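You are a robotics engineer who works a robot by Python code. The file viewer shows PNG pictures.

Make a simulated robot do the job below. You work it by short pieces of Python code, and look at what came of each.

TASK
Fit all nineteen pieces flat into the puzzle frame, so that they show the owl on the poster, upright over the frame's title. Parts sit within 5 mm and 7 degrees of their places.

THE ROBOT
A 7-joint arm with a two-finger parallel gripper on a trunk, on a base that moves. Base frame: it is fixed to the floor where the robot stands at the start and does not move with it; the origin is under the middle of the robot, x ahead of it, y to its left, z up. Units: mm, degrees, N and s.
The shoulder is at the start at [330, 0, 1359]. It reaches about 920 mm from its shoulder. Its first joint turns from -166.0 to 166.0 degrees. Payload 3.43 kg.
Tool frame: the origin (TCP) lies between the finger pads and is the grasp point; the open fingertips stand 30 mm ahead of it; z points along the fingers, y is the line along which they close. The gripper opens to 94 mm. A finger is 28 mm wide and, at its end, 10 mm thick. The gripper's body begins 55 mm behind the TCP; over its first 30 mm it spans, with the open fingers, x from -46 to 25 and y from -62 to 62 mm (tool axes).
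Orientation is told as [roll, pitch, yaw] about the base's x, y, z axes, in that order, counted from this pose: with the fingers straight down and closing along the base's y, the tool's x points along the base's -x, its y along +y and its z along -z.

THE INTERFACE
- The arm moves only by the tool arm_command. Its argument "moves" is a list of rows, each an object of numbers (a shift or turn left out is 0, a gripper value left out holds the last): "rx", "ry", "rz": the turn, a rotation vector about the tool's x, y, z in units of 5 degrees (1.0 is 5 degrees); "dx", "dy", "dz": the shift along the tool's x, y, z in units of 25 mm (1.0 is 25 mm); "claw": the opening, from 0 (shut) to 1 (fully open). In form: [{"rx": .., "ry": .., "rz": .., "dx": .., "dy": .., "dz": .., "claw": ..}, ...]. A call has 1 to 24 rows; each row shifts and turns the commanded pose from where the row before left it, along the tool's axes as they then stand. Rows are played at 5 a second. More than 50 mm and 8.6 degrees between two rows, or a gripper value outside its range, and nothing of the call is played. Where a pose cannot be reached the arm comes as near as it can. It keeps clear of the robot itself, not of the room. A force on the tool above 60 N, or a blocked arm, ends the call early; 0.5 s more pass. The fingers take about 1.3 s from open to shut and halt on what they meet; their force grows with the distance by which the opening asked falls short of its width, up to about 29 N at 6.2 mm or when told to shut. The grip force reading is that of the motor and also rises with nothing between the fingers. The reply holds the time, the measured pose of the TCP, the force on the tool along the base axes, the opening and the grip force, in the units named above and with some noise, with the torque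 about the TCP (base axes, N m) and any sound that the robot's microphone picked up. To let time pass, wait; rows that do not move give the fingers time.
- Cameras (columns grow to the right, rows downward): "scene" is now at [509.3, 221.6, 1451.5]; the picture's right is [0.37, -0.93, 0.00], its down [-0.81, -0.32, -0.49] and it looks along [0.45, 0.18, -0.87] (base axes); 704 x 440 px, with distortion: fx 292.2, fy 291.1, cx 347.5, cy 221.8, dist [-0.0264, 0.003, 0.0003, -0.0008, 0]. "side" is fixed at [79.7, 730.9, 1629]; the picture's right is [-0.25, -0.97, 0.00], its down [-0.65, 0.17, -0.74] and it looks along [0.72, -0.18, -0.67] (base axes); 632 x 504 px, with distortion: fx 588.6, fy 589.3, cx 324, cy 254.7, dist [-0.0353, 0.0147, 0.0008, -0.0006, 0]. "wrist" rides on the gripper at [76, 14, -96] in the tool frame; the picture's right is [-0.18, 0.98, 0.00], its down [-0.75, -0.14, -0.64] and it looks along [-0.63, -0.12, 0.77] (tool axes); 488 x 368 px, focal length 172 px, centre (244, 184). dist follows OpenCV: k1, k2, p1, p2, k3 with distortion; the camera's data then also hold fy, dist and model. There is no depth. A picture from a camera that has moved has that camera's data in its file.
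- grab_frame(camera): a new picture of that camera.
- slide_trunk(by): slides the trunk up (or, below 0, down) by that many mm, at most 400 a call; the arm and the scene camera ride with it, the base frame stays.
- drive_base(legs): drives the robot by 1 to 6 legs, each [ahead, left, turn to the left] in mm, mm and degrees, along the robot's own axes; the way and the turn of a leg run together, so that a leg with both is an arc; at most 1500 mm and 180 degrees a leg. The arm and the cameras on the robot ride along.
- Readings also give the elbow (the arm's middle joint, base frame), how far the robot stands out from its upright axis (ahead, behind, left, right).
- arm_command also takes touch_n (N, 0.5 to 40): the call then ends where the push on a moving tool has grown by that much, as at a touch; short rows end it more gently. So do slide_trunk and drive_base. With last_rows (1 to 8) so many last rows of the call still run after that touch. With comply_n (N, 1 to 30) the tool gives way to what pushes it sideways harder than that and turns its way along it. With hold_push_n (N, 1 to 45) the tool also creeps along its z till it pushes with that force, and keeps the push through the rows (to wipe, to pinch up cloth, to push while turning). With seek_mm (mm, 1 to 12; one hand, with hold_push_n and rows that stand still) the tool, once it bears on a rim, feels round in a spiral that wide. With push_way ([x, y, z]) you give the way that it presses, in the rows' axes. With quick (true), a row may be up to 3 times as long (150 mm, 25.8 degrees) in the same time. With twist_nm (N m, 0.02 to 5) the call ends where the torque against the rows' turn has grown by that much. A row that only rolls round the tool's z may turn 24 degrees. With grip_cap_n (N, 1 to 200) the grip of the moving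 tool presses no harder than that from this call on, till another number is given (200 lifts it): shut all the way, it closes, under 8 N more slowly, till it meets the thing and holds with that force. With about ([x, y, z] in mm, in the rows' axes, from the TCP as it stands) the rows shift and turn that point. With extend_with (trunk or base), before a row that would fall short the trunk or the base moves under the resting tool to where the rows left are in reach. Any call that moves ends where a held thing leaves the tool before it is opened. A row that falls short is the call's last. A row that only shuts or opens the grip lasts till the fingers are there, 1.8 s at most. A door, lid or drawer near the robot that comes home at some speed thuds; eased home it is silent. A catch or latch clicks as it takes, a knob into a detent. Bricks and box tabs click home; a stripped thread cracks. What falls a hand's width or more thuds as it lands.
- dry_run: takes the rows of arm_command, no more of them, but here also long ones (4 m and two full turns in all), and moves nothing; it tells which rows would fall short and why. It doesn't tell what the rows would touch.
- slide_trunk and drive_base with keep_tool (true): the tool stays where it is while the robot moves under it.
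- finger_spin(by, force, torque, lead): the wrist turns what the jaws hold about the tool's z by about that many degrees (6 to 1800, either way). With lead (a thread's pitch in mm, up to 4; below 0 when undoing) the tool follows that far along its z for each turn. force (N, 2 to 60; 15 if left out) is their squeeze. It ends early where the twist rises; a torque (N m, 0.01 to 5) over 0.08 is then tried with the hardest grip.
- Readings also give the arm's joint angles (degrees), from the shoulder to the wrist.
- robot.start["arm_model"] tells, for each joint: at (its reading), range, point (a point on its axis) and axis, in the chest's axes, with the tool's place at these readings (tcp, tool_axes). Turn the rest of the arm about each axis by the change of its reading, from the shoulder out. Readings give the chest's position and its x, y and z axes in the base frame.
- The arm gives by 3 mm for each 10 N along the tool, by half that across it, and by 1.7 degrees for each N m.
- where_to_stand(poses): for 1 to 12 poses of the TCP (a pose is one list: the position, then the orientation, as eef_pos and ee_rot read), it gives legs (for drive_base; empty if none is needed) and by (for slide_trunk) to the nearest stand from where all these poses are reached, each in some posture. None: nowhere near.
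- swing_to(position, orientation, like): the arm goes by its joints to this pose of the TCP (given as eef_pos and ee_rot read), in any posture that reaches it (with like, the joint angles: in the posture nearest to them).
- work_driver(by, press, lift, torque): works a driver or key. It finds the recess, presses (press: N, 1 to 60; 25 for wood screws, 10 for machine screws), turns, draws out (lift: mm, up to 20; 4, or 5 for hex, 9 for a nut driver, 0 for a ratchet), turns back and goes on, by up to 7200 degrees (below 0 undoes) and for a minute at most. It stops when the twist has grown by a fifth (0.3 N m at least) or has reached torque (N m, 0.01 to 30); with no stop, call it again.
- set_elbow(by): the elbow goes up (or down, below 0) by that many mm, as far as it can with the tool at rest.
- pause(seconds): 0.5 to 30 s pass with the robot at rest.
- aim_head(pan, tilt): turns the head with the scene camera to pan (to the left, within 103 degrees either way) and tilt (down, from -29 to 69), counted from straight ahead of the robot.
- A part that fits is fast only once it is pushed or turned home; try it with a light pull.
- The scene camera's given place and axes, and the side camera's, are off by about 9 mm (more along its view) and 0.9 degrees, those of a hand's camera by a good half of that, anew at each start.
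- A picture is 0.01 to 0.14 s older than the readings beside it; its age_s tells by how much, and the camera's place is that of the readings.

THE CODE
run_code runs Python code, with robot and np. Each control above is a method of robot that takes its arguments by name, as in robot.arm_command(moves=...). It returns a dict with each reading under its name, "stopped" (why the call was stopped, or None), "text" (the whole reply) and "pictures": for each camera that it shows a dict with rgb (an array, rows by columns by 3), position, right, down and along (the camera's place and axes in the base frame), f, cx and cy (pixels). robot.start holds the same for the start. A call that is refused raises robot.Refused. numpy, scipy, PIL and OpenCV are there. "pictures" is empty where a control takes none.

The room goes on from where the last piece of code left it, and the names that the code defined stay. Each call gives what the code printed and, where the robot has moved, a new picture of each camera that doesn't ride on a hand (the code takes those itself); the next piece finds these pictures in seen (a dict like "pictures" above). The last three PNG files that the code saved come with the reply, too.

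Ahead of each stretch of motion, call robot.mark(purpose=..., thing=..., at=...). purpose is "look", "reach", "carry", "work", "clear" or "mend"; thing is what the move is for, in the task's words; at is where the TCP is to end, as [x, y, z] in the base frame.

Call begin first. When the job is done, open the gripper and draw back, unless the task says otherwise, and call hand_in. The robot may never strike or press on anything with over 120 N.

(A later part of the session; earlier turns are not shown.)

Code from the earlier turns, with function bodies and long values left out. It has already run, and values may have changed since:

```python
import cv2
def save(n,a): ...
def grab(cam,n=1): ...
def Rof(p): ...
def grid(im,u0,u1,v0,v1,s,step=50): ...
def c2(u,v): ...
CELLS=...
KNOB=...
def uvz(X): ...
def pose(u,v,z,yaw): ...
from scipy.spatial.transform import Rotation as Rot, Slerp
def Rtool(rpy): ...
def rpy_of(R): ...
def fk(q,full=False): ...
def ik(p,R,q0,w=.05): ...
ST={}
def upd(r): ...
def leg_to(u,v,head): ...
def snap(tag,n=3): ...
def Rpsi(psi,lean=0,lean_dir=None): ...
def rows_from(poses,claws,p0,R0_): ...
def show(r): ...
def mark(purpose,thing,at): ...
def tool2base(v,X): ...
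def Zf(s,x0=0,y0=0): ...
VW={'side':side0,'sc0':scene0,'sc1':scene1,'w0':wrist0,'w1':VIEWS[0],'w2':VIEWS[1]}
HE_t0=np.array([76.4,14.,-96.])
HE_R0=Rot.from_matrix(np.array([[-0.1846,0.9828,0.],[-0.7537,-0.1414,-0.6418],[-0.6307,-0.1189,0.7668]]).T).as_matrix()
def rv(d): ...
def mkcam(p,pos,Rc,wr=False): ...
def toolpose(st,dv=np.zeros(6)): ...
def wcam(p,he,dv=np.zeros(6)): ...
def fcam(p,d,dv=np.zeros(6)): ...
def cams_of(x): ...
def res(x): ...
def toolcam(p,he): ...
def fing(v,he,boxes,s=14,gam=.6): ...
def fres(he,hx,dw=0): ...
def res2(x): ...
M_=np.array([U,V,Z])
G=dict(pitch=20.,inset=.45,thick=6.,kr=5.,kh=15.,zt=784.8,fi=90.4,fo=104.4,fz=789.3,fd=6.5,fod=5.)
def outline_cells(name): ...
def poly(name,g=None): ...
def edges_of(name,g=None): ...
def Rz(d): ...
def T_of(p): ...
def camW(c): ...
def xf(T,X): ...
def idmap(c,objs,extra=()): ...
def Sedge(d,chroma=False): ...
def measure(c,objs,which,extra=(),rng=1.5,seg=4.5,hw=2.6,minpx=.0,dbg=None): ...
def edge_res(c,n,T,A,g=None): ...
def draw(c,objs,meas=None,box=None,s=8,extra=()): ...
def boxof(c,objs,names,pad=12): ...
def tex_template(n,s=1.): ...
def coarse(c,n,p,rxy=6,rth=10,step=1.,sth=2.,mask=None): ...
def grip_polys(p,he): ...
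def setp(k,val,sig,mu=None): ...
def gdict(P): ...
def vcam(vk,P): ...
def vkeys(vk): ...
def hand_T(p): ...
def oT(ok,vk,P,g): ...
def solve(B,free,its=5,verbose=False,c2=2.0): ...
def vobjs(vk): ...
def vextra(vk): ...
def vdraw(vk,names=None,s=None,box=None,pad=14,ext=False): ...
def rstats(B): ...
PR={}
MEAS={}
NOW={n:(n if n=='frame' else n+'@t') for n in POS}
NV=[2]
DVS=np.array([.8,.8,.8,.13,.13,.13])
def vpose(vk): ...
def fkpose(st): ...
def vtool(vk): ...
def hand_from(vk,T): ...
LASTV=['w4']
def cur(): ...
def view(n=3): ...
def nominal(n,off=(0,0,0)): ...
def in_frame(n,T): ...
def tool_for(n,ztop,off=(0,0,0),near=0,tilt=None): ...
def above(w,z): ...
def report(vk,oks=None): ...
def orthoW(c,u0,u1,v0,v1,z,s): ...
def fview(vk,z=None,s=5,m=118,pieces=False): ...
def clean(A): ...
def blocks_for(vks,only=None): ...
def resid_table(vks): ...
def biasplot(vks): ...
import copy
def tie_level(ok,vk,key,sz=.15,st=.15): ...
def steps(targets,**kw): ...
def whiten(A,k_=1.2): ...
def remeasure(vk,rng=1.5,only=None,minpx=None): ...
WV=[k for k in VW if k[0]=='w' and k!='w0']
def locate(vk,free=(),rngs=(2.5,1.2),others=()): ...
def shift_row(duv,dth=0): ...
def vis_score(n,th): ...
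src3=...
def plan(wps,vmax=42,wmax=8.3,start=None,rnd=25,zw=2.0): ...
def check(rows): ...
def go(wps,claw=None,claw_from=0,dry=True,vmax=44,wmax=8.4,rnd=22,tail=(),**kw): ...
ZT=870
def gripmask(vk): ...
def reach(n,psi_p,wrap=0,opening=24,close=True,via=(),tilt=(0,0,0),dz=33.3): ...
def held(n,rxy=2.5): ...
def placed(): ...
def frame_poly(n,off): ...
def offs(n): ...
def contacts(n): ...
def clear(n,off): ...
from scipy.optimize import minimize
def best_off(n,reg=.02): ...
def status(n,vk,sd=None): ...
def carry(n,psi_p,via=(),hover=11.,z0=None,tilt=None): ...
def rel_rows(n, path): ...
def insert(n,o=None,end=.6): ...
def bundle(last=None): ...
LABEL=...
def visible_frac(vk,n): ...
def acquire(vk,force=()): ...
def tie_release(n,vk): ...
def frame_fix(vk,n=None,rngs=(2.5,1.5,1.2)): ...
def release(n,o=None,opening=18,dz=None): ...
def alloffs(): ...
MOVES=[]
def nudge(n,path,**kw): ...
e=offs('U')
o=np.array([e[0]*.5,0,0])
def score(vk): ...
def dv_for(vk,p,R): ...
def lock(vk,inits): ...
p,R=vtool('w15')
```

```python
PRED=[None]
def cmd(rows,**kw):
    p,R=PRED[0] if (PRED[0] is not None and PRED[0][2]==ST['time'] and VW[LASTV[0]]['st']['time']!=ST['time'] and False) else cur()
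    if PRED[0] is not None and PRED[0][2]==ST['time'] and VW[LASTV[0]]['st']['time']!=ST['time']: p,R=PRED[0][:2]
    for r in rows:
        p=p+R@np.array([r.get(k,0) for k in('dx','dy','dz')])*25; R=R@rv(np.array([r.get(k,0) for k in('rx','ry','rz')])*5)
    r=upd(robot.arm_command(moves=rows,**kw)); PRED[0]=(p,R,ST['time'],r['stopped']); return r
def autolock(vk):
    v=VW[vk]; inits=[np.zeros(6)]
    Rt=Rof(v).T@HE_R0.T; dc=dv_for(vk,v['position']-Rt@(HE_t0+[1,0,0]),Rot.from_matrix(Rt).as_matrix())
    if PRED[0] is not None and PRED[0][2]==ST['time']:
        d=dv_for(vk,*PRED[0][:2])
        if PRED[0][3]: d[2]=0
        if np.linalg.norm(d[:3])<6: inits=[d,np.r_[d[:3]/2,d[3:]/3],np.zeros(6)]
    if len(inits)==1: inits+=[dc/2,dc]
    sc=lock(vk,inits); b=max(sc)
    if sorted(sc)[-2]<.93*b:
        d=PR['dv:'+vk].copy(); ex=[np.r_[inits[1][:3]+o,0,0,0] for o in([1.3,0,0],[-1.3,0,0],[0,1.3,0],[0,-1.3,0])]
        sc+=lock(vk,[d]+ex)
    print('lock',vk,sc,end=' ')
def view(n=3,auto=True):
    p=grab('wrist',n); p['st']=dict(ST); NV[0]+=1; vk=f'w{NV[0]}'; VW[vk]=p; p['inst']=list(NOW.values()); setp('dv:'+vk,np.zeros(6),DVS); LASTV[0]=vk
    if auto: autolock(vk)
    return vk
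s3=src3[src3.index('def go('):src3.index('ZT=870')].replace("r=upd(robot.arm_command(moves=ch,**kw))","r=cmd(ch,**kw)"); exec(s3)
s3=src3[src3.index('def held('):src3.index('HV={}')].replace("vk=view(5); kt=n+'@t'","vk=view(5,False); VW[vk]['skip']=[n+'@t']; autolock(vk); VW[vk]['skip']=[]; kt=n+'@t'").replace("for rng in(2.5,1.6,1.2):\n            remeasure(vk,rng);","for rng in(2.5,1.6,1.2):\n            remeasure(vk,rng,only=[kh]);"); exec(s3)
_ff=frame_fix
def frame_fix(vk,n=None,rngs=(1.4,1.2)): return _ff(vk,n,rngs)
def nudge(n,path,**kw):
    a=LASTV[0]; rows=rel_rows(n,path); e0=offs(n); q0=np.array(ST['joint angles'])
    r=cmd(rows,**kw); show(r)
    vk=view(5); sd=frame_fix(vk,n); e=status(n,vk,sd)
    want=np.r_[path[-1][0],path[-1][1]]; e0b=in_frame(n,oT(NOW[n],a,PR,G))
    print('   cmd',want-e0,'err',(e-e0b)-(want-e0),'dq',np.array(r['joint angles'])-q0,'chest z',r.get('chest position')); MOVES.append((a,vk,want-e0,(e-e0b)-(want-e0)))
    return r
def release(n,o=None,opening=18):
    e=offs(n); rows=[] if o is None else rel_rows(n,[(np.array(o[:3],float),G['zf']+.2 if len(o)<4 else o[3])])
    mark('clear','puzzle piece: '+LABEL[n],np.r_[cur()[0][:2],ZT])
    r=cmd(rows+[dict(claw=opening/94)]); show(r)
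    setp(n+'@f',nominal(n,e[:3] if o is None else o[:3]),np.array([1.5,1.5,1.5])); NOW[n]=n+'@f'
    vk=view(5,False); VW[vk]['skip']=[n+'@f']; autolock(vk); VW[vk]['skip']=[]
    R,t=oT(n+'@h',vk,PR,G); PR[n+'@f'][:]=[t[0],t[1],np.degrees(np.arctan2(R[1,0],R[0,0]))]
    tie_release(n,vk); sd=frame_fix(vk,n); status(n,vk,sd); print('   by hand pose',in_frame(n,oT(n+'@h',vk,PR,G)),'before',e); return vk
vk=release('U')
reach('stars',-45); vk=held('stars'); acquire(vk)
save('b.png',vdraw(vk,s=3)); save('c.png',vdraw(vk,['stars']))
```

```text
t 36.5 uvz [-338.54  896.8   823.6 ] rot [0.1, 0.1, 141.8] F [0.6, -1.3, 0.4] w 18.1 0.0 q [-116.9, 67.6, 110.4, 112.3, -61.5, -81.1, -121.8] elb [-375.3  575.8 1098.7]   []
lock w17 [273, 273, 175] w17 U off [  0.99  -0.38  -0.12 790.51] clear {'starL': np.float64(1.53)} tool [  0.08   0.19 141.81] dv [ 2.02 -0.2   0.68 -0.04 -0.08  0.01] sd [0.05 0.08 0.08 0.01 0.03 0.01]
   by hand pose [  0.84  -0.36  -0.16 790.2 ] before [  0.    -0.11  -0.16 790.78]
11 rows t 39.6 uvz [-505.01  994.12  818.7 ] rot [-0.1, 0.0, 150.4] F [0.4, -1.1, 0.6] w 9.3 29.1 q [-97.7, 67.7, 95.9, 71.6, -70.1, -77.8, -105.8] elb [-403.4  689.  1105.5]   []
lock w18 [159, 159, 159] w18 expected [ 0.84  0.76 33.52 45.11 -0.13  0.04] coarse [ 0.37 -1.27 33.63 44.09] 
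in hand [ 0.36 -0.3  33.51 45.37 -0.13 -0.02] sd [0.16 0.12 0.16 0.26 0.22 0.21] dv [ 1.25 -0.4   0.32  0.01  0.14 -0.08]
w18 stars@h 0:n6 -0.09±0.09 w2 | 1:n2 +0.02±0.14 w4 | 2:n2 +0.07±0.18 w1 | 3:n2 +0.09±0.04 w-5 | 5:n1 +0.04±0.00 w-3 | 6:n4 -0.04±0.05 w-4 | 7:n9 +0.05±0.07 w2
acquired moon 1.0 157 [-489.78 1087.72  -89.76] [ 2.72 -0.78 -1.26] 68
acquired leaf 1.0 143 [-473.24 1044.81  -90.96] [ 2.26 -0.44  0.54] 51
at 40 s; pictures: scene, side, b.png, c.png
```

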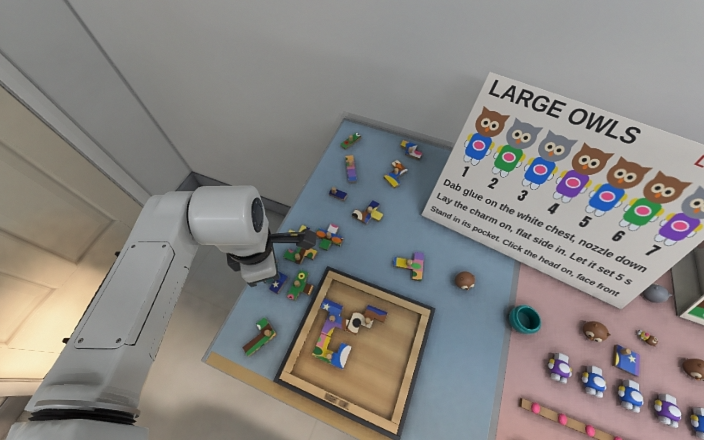

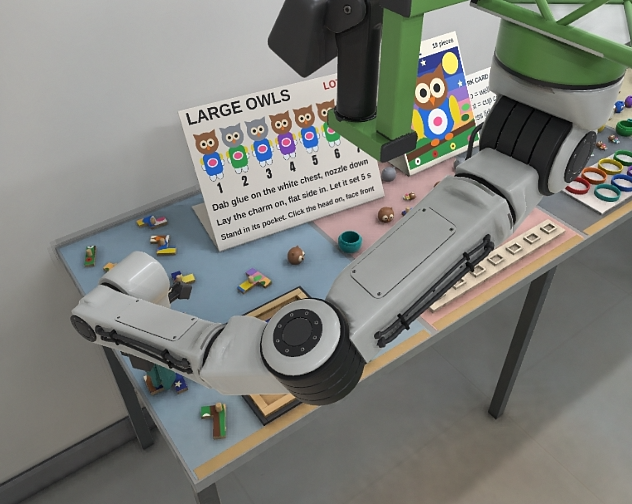

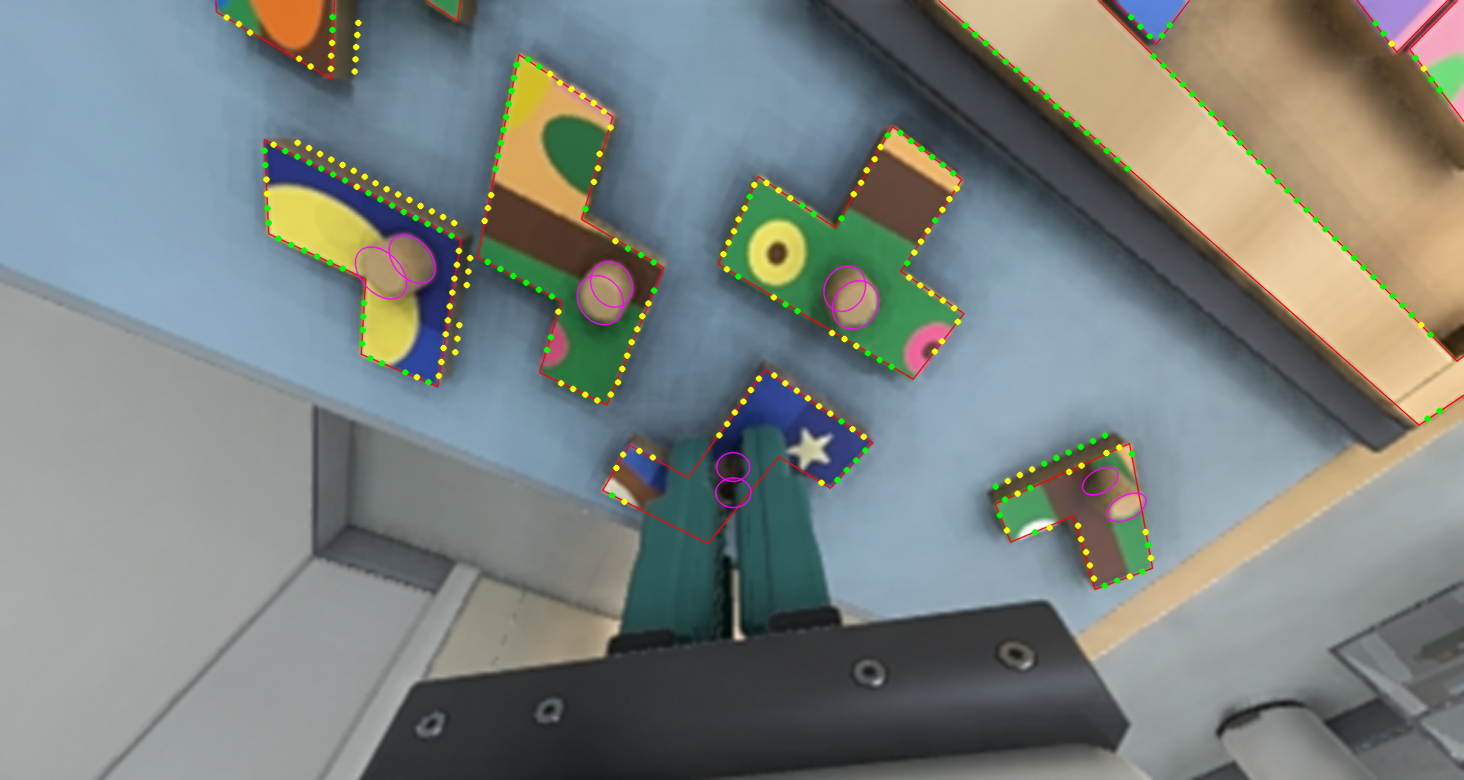

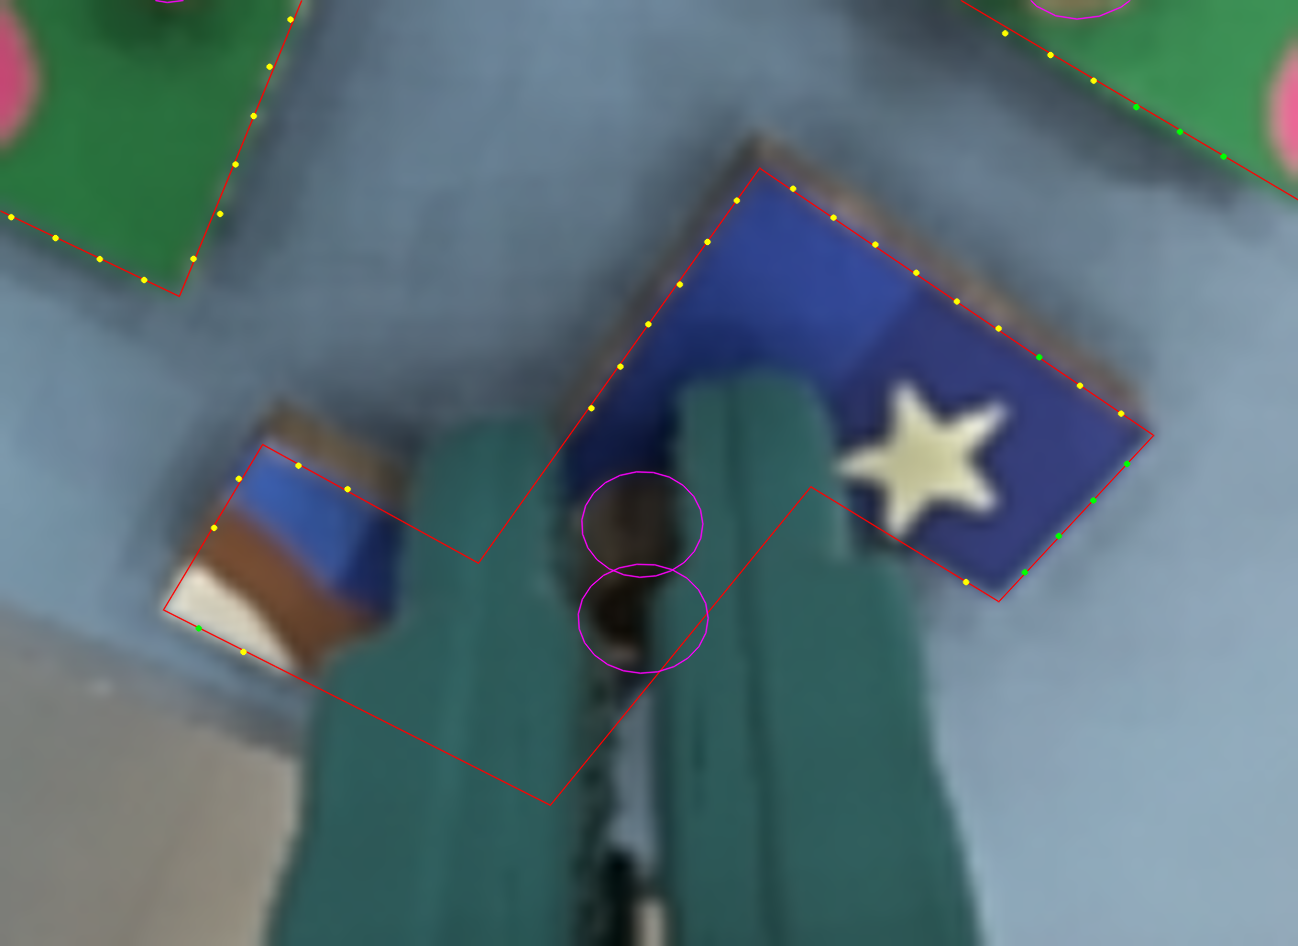

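```python
for k in WV[:0]+[k for k in VW if k[0]=='w' and int(k[1:])>=3]:
    v=VW[k]; st=v['st']; Rt=Rof(v).T@HE_R0.T; pc=v['position']-Rt@HE_t0; p,R=fk(st['joint angles']); tp,rp=vpose(k)
    print(k,st['time'],'vis',tp,rp,'| read-vis',M_@st['eef_pos']-tp,'| cam-vis',M_@pc-tp,'| fk-vis',M_@(Rz(21.7)@p+[627,315.8,1249.5])-tp,v['age_s'],st['trunk travel left (down, up)'],st['robot x, y, heading'])
def shift(a,b,box):
    A=cv2.cvtColor(VW[a]['f32'][box[1]:box[3],box[0]:box[2]].astype(np.float32),cv2.COLOR_RGB2GRAY); B_=cv2.cvtColor(VW[b]['f32'][box[1]:box[3],box[0]:box[2]].astype(np.float32),cv2.COLOR_RGB2GRAY)
    w=np.eye(2,3,dtype=np.float32); cv2.findTransformECC(A,B_,w,cv2.MOTION_TRANSLATION); return w[:,2]
for a,b in(('w15','w16'),('w16','w17')):
    print(a,b,'eye',shift(a,b,(140,70,185,125)),'title',shift(a,b,(305,100,350,160)),'U',shift(a,b,(212,108,272,138)),'body',shift(a,b,(280,210,350,235)))
```

```text
w3 9.1 vis [-103.73  901.02  818.8 ] [-0.06 -0.12 88.77] | read-vis [-0.12 -0.66 -0.4 ] | cam-vis [ 1.32 -2.58  0.93] | fk-vis [ 0.1  -0.99  1.2 ] 0.105 [-444.0, 166.0] [320.5, 191.7, 21.7]
w4 10.0 vis [-104.08  901.73  817.66] [-0.07 -0.08 88.75] | read-vis [-0.46  0.4   0.34] | cam-vis [ 0.16 -1.56 -0.55] | fk-vis [ 0.49 -0.83  1.12] 0.106 [-444.0, 166.0] [320.5, 191.7, 21.7]
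w5 12.7 vis [-359.27  957.97  831.81] [ 0.27 -0.04 21.42] | read-vis [ 0.22 -0.24 -1.21] | cam-vis [ 0.69 -0.23  0.01] | fk-vis [ 0.55  0.57 -0.7 ] 0.107 [-444.0, 166.0] [320.5, 191.7, 21.7]
w6 15.2 vis [-358.79  960.51  822.87] [-0.17 -0.24 20.93] | read-vis [ 0.83 -0.31  1.83] | cam-vis [ 0.11 -0.76  0.68] | fk-vis [ 0.56  0.31 -0.62] 0.112 [-446.0, 164.0] [320.5, 191.7, 21.7]
w7 15.8 vis [-358.44  959.59  822.88] [-0.15 -0.25 20.9 ] | read-vis [-0.06 -0.47  0.32] | cam-vis [ 1.01 -0.64 -0.66] | fk-vis [ 1.09 -0.22 -0.95] 0.109 [-446.0, 164.0] [320.5, 191.7, 21.7]
w8 16.7 vis [-358.94  959.49  822.93] [-0.28  0.2  20.9 ] | read-vis [ 0.71  1.14 -0.63] | cam-vis [ 1.45 -0.75 -0.44] | fk-vis [ 1.31  0.13 -1.02] 0.11 [-446.0, 164.0] [320.5, 191.7, 21.7]
w9 20.0 vis [-355.4  1103.96  819.27] [ -0.08  -0.3  -20.64] | read-vis [0.92 0.06 0.43] | cam-vis [ 2.33 -0.52  1.34] | fk-vis [ 2.22 -0.03 -3.7 ] 0.112 [-446.0, 164.0] [320.5, 191.7, 21.7]
w10 23.4 vis [-295.59  978.63  834.71] [ 0.22 -0.23 66.53] | read-vis [ 0.46  0.36 -0.11] | cam-vis [-0.76 -0.78  1.46] | fk-vis [ 0.12  0.09 -3.1 ] 0.114 [-446.0, 164.0] [320.5, 191.7, 21.7]
w11 25.5 vis [-297.61  978.32  825.16] [ 0.21 -0.24 66.49] | read-vis [ 0.31 -0.73 -0.86] | cam-vis [ 1.47 -1.79  0.07] | fk-vis [ 0.3  -0.1  -3.19] 0.116 [-446.0, 164.0] [320.5, 191.7, 21.7]
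w12 26.4 vis [-296.68  978.93  824.19] [ 0.18 -0.2  66.47] | read-vis [-0.35 -0.37  0.91] | cam-vis [ 0.12 -0.73  0.26] | fk-vis [ 0.59 -0.21 -2.57] 0.116 [-446.0, 164.0] [320.5, 191.7, 21.7]
w13 29.7 vis [-76.81 995.67 819.72] [-0.04  0.09 53.46] | read-vis [-0.04 -1.03  0.08] | cam-vis [ 0.78 -1.17 -0.72] | fk-vis [ 0.32 -0.53 -0.89] 0.119 [-446.0, 164.0] [320.5, 191.7, 21.7]
w14 33.1 vis [-338.67  900.08  834.86] [  0.07   0.21 141.86] | read-vis [-0.2  -1.11 -0.66] | cam-vis [ 0.88 -0.33 -0.  ] | fk-vis [-0.35  0.24 -1.47] 0.121 [-446.0, 164.0] [320.5, 191.7, 21.7]
w15 35.0 vis [-338.93  898.93  825.68] [  0.06   0.23 141.84] | read-vis [-0.17 -0.29 -1.28] | cam-vis [ 1.59 -1.6   0.57] | fk-vis [-0.51 -0.87 -1.82] 0.122 [-446.0, 164.0] [320.5, 191.7, 21.7]
w16 35.5 vis [-338.45  898.83  824.86] [  0.04   0.22 141.81] | read-vis [ 0.01 -2.07 -0.86] | cam-vis [ 1.77 -2.21  0.18] | fk-vis [ 0.53 -1.03 -1.31] 0.122 [-446.0, 164.0] [320.5, 191.7, 21.7]
w17 36.5 vis [-337.61  898.61  824.28] [  0.08   0.19 141.81] | read-vis [-0.93 -1.81 -0.68] | cam-vis [ 0.87 -1.98  0.35] | fk-vis [-0.51 -0.13 -1.01] 0.123 [-446.0, 164.0] [320.5, 191.7, 21.7]
w18 39.6 vis [-504.17  995.13  819.02] [ -0.04  -0.13 150.32] | read-vis [-0.83 -1.01 -0.32] | cam-vis [ 0.33 -1.42 -0.06] | fk-vis [-0.13 -0.22 -0.14] 0.125 [-446.0, 164.0] [320.5, 191.7, 21.7]
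w15 w16 eye [-0.59  0.94] title [-0.04  0.83] U [0.   0.06] body [-0. -0.]
w16 w17 eye [-0.77  1.19] title [-0.52  0.98] U [-0.14 -0.08] body [ 0.   -0.01]
at 40 s; pictures: none, as the robot has not moved
```

```python
vk=carry('stars',-45); alloffs(); report(vk,['frame','stars@h','U@f','eyeL@f','starL@f'])
save('b.png',vdraw(vk,s=3)); save('c.png',vdraw(vk,['stars','eyeL','starL'],pad=10))
for s_ in(.5,.5,1.):
    p,R=cur(); r=upd(robot.pause(seconds=s_)); PRED[0]=(p,R,ST['time'],None); vk=view(4); print(ST['time'],offs('stars'),vpose(vk)[1],ST['joint angles'],ST['contact_force'])
```

```text
aim [0.44 0.19 0.1 ] {'frame': np.float64(0.97), 'starL': np.float64(1.19), 'eyeL': np.float64(1.76)}
25 rows t 45.4 uvz [-356.49  999.52  835.9 ] rot [0.1, -0.2, -23.4] F [-0.5, 0.2, -0.4] w 9.3 29.2 q [-95.5, 78.1, 111.9, 97.9, -74.4, -70.3, 37.9] elb [-422.5  699.4 1162.3]   []
lock w19 [363, 365, 364] w19 stars off [ -0.62  -0.31   0.19 802.35] clear {'frame': np.float64(0.42), 'starL': np.float64(0.61), 'eyeL': np.float64(2.77)} tool [  0.07  -0.16 -23.59] dv [-0.94  1.96 -0.04 -0.01  0.05 -0.19] sd [0.05 0.04 0.04 0.02 0.02 0.01]
   hand [ 0.37 -0.29 33.52 45.37 -0.13 -0.02]
{'eyeL': [1.07, 0.04, 0.11], 'U': [0.99, -0.41, -0.09], 'starL': [-0.12, 0.04, -0.19]}
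w19 eyeL@f 0:n1 -0.25±0.00 w-0 | 1:n3 +0.21±0.27 w-4 | 2:n2 +0.15±0.09 w1 | 3:n1 -0.26±0.00 w-5 | 4:n1 -0.01±0.00 w2 | 5:n1 -0.12±0.00 w-5
w19 stars@h 1:n3 +0.00±0.08 w4
w19 U@f 0:n8 +0.01±0.08 w-5 | 1:n10 +0.15±0.09 w-5 | 2:n3 -0.16±0.16 w1 | 3:n5 +0.04±0.08 w5 | 3b:n3 +0.44±0.20 w5 | 4:n3 +0.04±0.08 w3 | 5:n5 +0.11±0.02 w-4 | 7:n11 +0.11±0.16 w4 | 7b:n3 -1.02±0.26 w4
w19 starL@f 0:n2 -0.48±0.23 w1 | 1:n11 +0.03±0.07 w3 | 1b:n2 +0.22±0.03 w3 | 3:n4 +0.08±0.10 w-4 | 4:n4 -0.05±0.12 w-0
w19 frame 1:n24 +0.15±0.07 w5 | 2:n38 +0.05±0.14 w7 | 3:n38 +0.22±0.10 w-2 | 4:n40 +0.01±0.13 w-6 | 5:n25 -0.14±0.14 w-4 | 6:n11 +0.27±0.06 w-3
lock w20 [370, 370, 368] 45.9 [ -0.49  -0.14   0.32 802.05] [  0.11  -0.16 -23.47] [-95.5, 78.2, 111.9, 98.0, -74.4, -70.3, 37.8] [0.4, 0.0, 0.1]
lock w21 [365, 365, 365] 46.4 [ -0.56  -0.16   0.32 802.1 ] [  0.12  -0.16 -23.46] [-95.5, 78.2, 111.9, 98.0, -74.4, -70.3, 37.8] [-0.4, 0.2, -0.5]
lock w22 [367, 367, 365] 47.4 [ -0.55  -0.17   0.33 802.08] [  0.12  -0.16 -23.46] [-95.5, 78.2, 111.9, 98.0, -74.4, -70.3, 37.8] [-0.2, -0.2, 0.9]
at 47 s; pictures: scene, side, b.png, c.png
```

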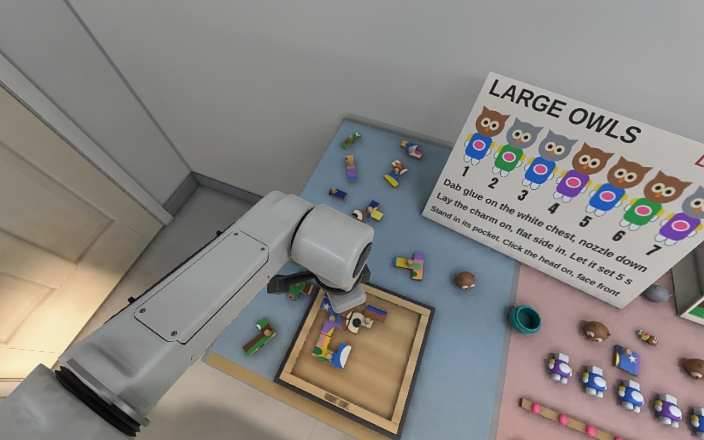

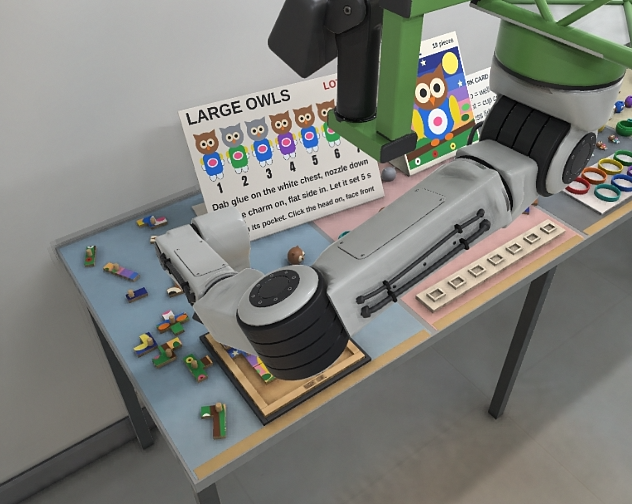

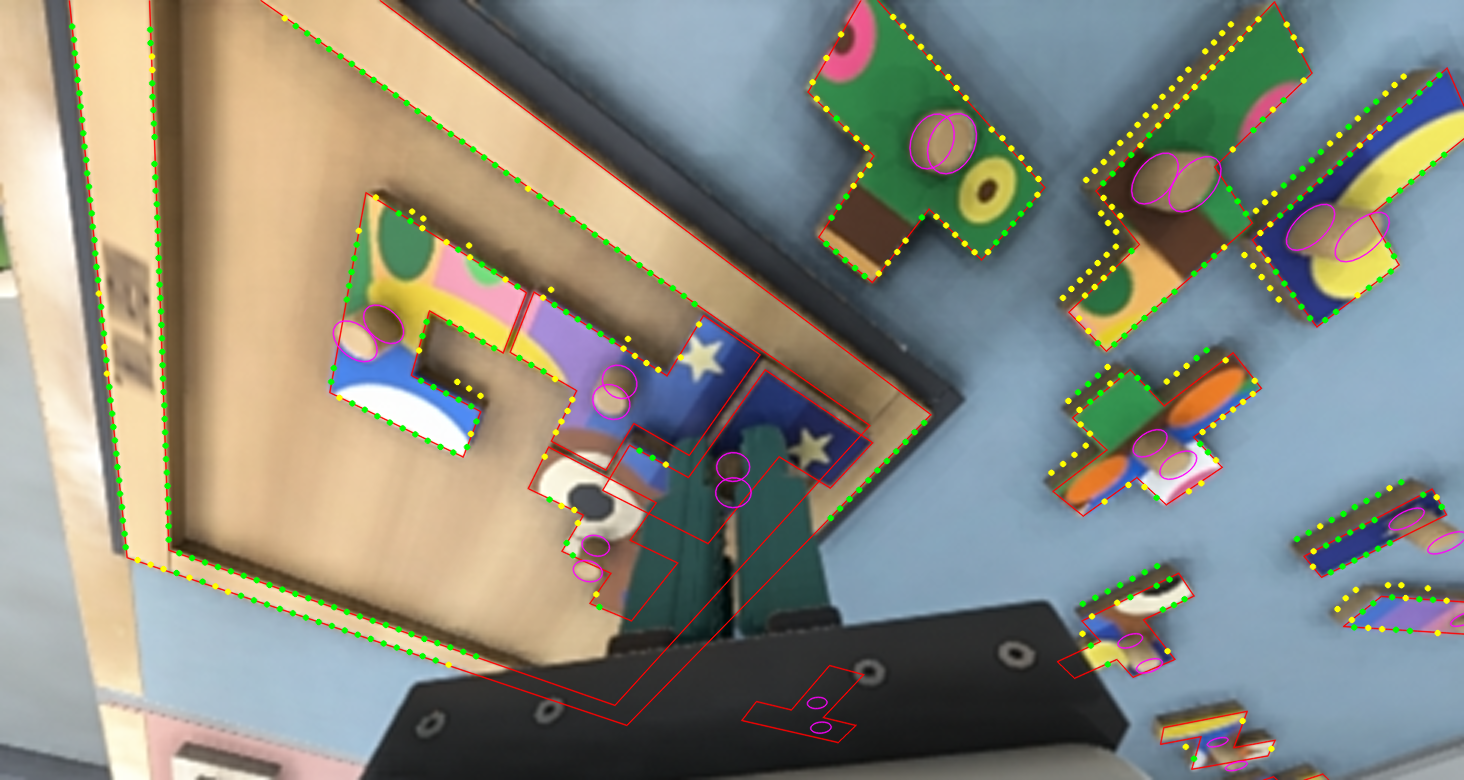

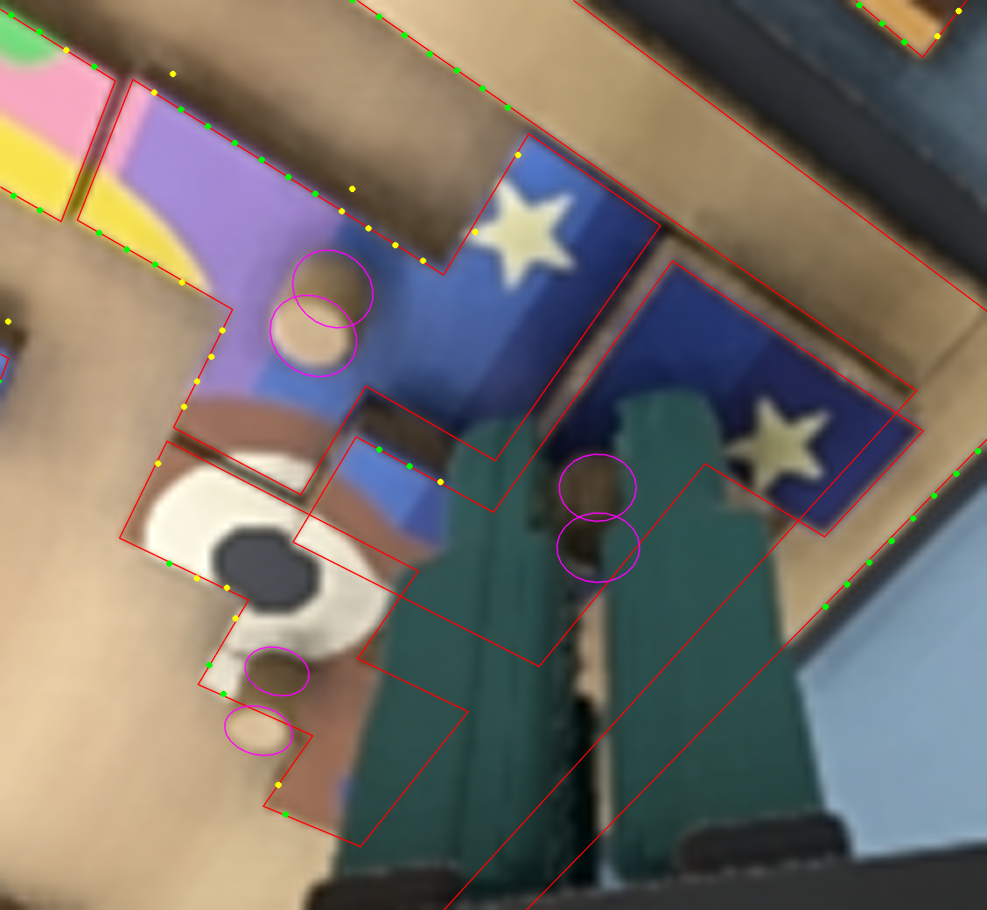

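```python
for k in('w19','w20','w21','w22'): print(k,M_@VW[k]['st']['eef_pos'],vpose(k)[0])
frame_fix(LASTV[0],'stars')
def settle(n,s_=.5):
    p,R=cur(); r=upd(robot.pause(seconds=s_)); PRED[0]=(p,R,ST['time'],None); vk=view(4); frame_fix(vk,n); e=status(n,vk); print('   ',ST['time'],M_@ST['eef_pos'],ST['joint angles'],ST['contact_force']); return e
r=insert('stars',o=np.array([.25,.1,.05]),end=.7)
settle('stars')
```

```text
w19 [-356.49  999.52  835.9 ] [-358.66  999.37  835.86]
w20 [-356.49  999.52  836.1 ] [-358.51  999.52  835.57]
w21 [-356.62  999.46  836.1 ] [-358.58  999.5   835.62]
w22 [-356.62  999.46  836.1 ] [-358.56  999.49  835.6 ]
aim [0.25 0.1  0.05] {'frame': np.float64(1.04), 'starL': np.float64(1.1), 'eyeL': np.float64(1.96)}
t 49.4 uvz [-357.36 1000.3   825.2 ] rot [0.1, -0.1, -23.4] F [0.3, -0.5, 0.4] w 9.3 28.9 q [-95.4, 77.1, 112.6, 97.1, -73.4, -69.7, 38.0] elb [-420.1  698.6 1151.3]   []
lock w23 [371, 371, 372] w23 stars off [  0.01  -0.24   0.27 791.1 ] clear {'frame': np.float64(1.01), 'starL': np.float64(0.65), 'eyeL': np.float64(2.11)} tool [  0.12  -0.14 -23.5 ] dv [-1.03  0.27 -0.58 -0.   -0.04 -0.1 ] sd [0.04 0.03 0.03 0.02 0.02 0.01]
   hand [ 0.37 -0.29 33.52 45.36 -0.13 -0.02]
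   cmd [  0.81   0.28  -0.26 -10.87] err [-0.24 -0.34  0.22 -0.1 ] dq [ 0.1 -1.1  0.7 -0.9  1.   0.6  0.2] chest z [627.8, 315.7, 1250.3]
lock w24 [370, 370, 369] w24 stars off [  0.13  -0.66   0.3  790.9 ] clear {'frame': np.float64(1.11), 'starL': np.float64(0.22), 'eyeL': np.float64(1.97)} tool [  0.11  -0.15 -23.47] dv [-1.39  0.11 -0.88  0.03  0.04 -0.07] sd 
   hand [ 0.37 -0.29 33.52 45.36 -0.13 -0.02]
    49.9 [-357.27 1000.26  825.3 ] [-95.4, 77.1, 112.6, 97.1, -73.5, -69.7, 38.0] [0.4, -0.1, 1.0]
at 50 s; pictures: scene, side
```

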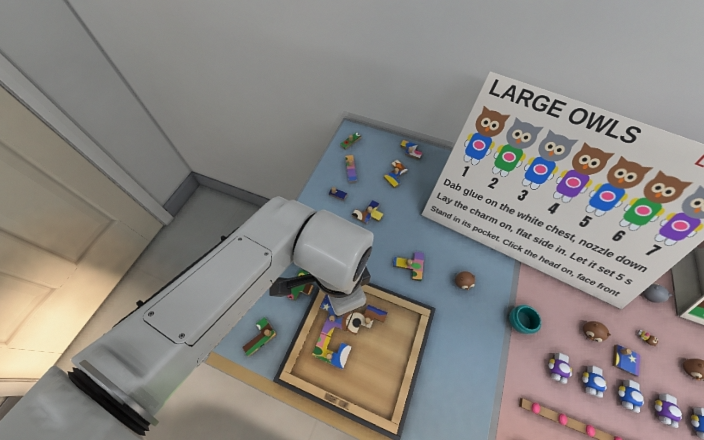

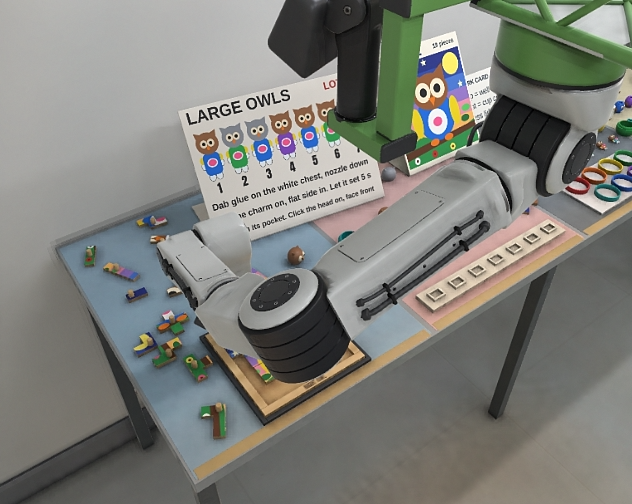

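```python
STILL=[dict(dx=0.),dict(dx=0.)]
def nudge(n,path,still=2,**kw):
    a=LASTV[0]; rows=rel_rows(n,path)+[dict(dx=0.)]*still; e0=offs(n); q0=np.array(ST['joint angles'])
    r=cmd(rows,**kw); show(r)
    vk=view(4); sd=frame_fix(vk,n); e=status(n,vk)
    want=np.r_[path[-1][0],path[-1][1]]; e0b=in_frame(n,oT(NOW[n],a,PR,G))
    print('   cmd',want-e0,'err',(e-e0b)-(want-e0),'dq',np.array(r['joint angles'])-q0); MOVES.append((a,vk,want-e0,(e-e0b)-(want-e0)))
    return r
r=nudge('stars',[(np.array([0,.1,-.1]),790.85)])
```

```text
t 50.6 uvz [-356.97  999.39  824.2 ] rot [0.1, -0.3, -24.0] F [0.6, 0.1, 0.0] w 9.3 29.4 q [-95.2, 77.1, 112.6, 96.8, -73.6, -69.6, 38.6] elb [-420.7  699.6 1151.9]   []
lock w25 [364, 364, 364] w25 stars off [ -0.33   0.48  -0.2  790.52] clear {'frame': np.float64(0.55), 'starL': np.float64(0.82), 'eyeL': np.float64(2.58)} tool [  0.09  -0.18 -23.98] dv [ 0.19  1.57 -0.16  0.04  0.11  0.02] sd 
   hand [ 0.37 -0.29 33.52 45.36 -0.13 -0.02]
   cmd [-0.13  0.76 -0.4  -0.05] err [-0.33  0.38 -0.1  -0.33] dq [ 0.2  0.   0.  -0.3 -0.1  0.1  0.6]
at 51 s; pictures: scene, side
```

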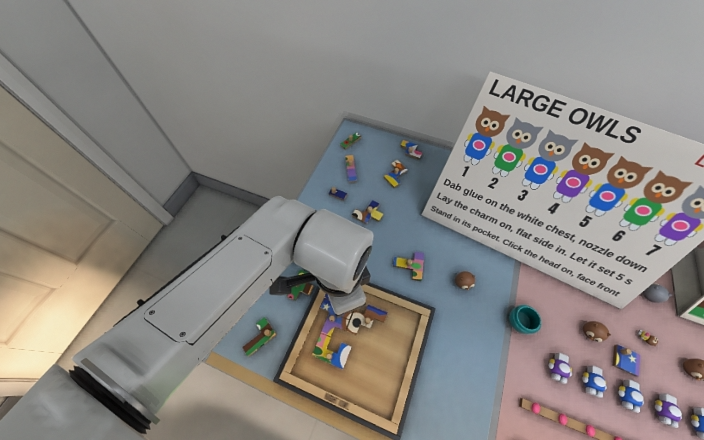

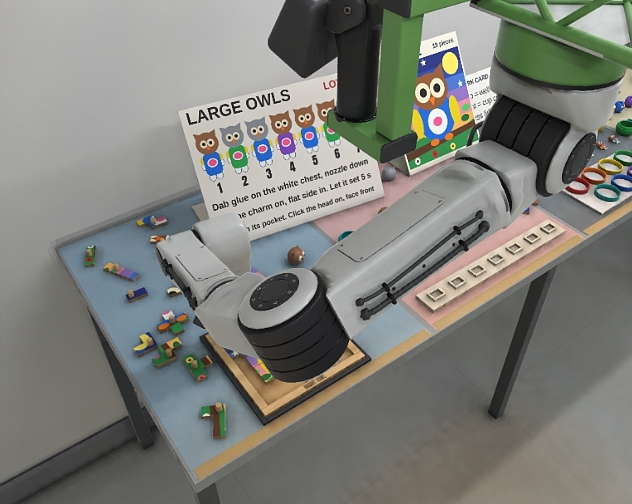

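```python
OWN={c:m for m in CELLS for c in CELLS[m]}
def all_contacts():
    C_=[]
    for (r,c),n in OWN.items():
        for dr,dc in((0,1),(0,-1),(1,0),(-1,0)):
            m=OWN.get((r+dr,c+dc),'frame')
            if m==n or (m!='frame' and m<n): continue
            nn=np.array([dc,-dr],float); tt=np.array([-nn[1],nn[0]]); ctr=np.array([(c-4)*20.,(4-r)*20.])+nn*10
            for s in(-9,9):
                P=ctr+tt*s; J={}
                for k,sg in((n,-1),(m,1)):
                    if k=='frame': continue
                    d=P-[(KNOB[k][1]-4)*20,(4-KNOB[k][0])*20]; J[k]=sg*np.r_[nn,np.radians(1)*(d[0]*nn[1]-d[1]*nn[0])]
                C_.append((n,m,1.13,J))
    return C_
CON=all_contacts()
def layout(n=None,verbose=False):
    pl=[m for m in placed() if m!=n]; fut=[m for m in CELLS if m not in pl and m!=n]; var=([n] if n else [])+fut; ix={m:i for i,m in enumerate(var)}; of={m:offs(m)[:3] for m in pl}
    A=[];g=[];soft=[];tags=[]
    for a,b,gap,J in CON:
        if a not in ix and b not in ix: continue
        row=np.zeros(3*len(var))
        for k,j in J.items():
            if k in ix: row[3*ix[k]:3*ix[k]+3]=j
            else: gap=gap+j@of[k]
        A.append(row); g.append(gap); soft.append(a in fut or b in fut); tags.append((a,b))
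    A=np.array(A); g=np.array(g); soft=np.array(soft); sh=np.where(soft,0,.35); sc=np.where(soft,.35,.2); wr=np.tile([1,1,3.],len(var))*.06
    def f(x):
        e=np.exp(-(g+A@x+sh)/sc); return e.sum()+(wr*x*x).sum(),-(A.T@(e/sc))+2*wr*x
    x=minimize(f,np.zeros(3*len(var)),jac=True,method='BFGS').x; gaps=g+A@x
    if verbose: print('future min gaps',{m:round(min(gp for gp,t in zip(gaps,tags) if m in t),2) for m in fut})
    return {m:x[3*i:3*i+3] for m,i in ix.items()}
def release(n,o='auto',opening=18,gain=.8,dead=.3):
    e=offs(n)
    if isinstance(o,str):
        o=layout(n,True)[n]; print('best final',o,'now',e); d=o-e[:3]
        o=e[:3]+np.r_[d[:2]*gain*(np.linalg.norm(d[:2])>dead),d[2]*(abs(d[2])>.25)]
        if np.allclose(o,e[:3]) and e[3]<G['zf']+.8: o=None
    rows=[] if o is None else rel_rows(n,[(np.array(o[:3],float),(min(e[3],G['zf']+.35) if len(o)<4 else o[3]))])+[dict(dx=0.)]
    mark('clear','puzzle piece: '+LABEL[n],np.r_[cur()[0][:2],ZT])
    r=cmd(rows+[dict(claw=opening/94)]); show(r)
    setp(n+'@f',nominal(n,e[:3] if o is None else o[:3]),np.array([1.5,1.5,1.5])); NOW[n]=n+'@f'
    vk=view(5,False); VW[vk]['skip']=[n+'@f']; autolock(vk); VW[vk]['skip']=[]
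    R,t=oT(n+'@h',vk,PR,G); PR[n+'@f'][:]=[t[0],t[1],np.degrees(np.arctan2(R[1,0],R[0,0]))]
    tie_release(n,vk); sd=frame_fix(vk,n); status(n,vk); print('   by hand pose',in_frame(n,oT(n+'@h',vk,PR,G)),'aimed',o); return vk
vk=release('stars'); alloffs()
reach('eyeR',-60); vk=held('eyeR'); acquire(vk)
save('b.png',vdraw(vk,s=3)); save('c.png',vdraw(vk,['eyeR']))
```

```text
future min gaps {'red': np.float64(0.97), 'branch': np.float64(0.94), 'feet': np.float64(0.7), 'flow': np.float64(0.94), 'leaf': np.float64(0.87), 'T': np.float64(0.8), 'strip': np.float64(0.86), 'beak': np.float64(0.74), 'chest': np.float64(0.64), 'dom': np.float64(1.07), 'L': np.float64(1.06), 'eyeR': np.float64(0.66), 'moon': np.float64(0.8), 'sq': np.float64(0.74), 'P': np.float64(0.85)}
best final [-0.36 -0.39 -0.04] now [ -0.33   0.48  -0.2  790.52]
t 51.7 uvz [-357.1   999.33  823.2 ] rot [0.0, -0.3, -24.0] F [0.4, 0.3, 1.1] w 18.3 0.0 q [-95.3, 77.1, 112.7, 96.9, -73.5, -69.6, 38.6] elb [-422.9  698.9 1153.3]   []
lock w26 [371, 371, 371] w26 stars off [ -0.08  -0.47  -0.2  790.51] clear {'frame': np.float64(1.03), 'starL': np.float64(0.64), 'eyeL': np.float64(2.33)} tool [  0.08  -0.16 -23.97] dv [-0.48  0.88  0.44  0.13  0.09  0.03] sd 
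   by hand pose [ -0.07  -0.47  -0.2  790.13] aimed [-0.35 -0.22 -0.2 ]
{'eyeL': [1.07, 0.04, 0.11], 'stars': [-0.08, -0.47, -0.2], 'U': [0.97, -0.41, -0.16], 'starL': [-0.11, 0.04, -0.16]}
11 rows t 55.0 uvz [-372.86 1205.09  818.5 ] rot [-0.1, 0.2, -48.1] F [0.0, 0.0, -0.5] w 9.6 29.7 q [-62.1, 73.9, 102.9, 52.1, -84.3, -70.2, 77.0] elb [-359.   898.4 1140.3]   []
lock w27 [270, 270, 273] w27 expected [ 0.01 -0.37 33.6  60.16  0.27 -0.01] coarse [-0.57 -3.12 33.73 56.14] 
in hand [ 0.19 -0.26 33.53 59.71  0.29  0.03] sd [0.14 0.15 0.16 0.32 0.22 0.22] dv [-0.42  2.38  0.6   0.12 -0.04  0.  ]
w27 eyeR@h 0:n7 +0.12±0.05 w-0 | 1:n2 +0.15±0.07 w-4 | 6:n2 +0.24±0.07 w-3 | 7:n4 -0.11±0.19 w4 | 9:n5 +0.03±0.15 w3
acquired beak 1.0 220 [-353.97 1331.19   57.48] [ 2.03 -1.31 -0.02] 40
acquired strip 0.99 184 [-464.94 1313.4  -151.39] [ 2.31 -0.6  -1.39] 83
at 55 s; pictures: scene, side, b.png, c.png
```

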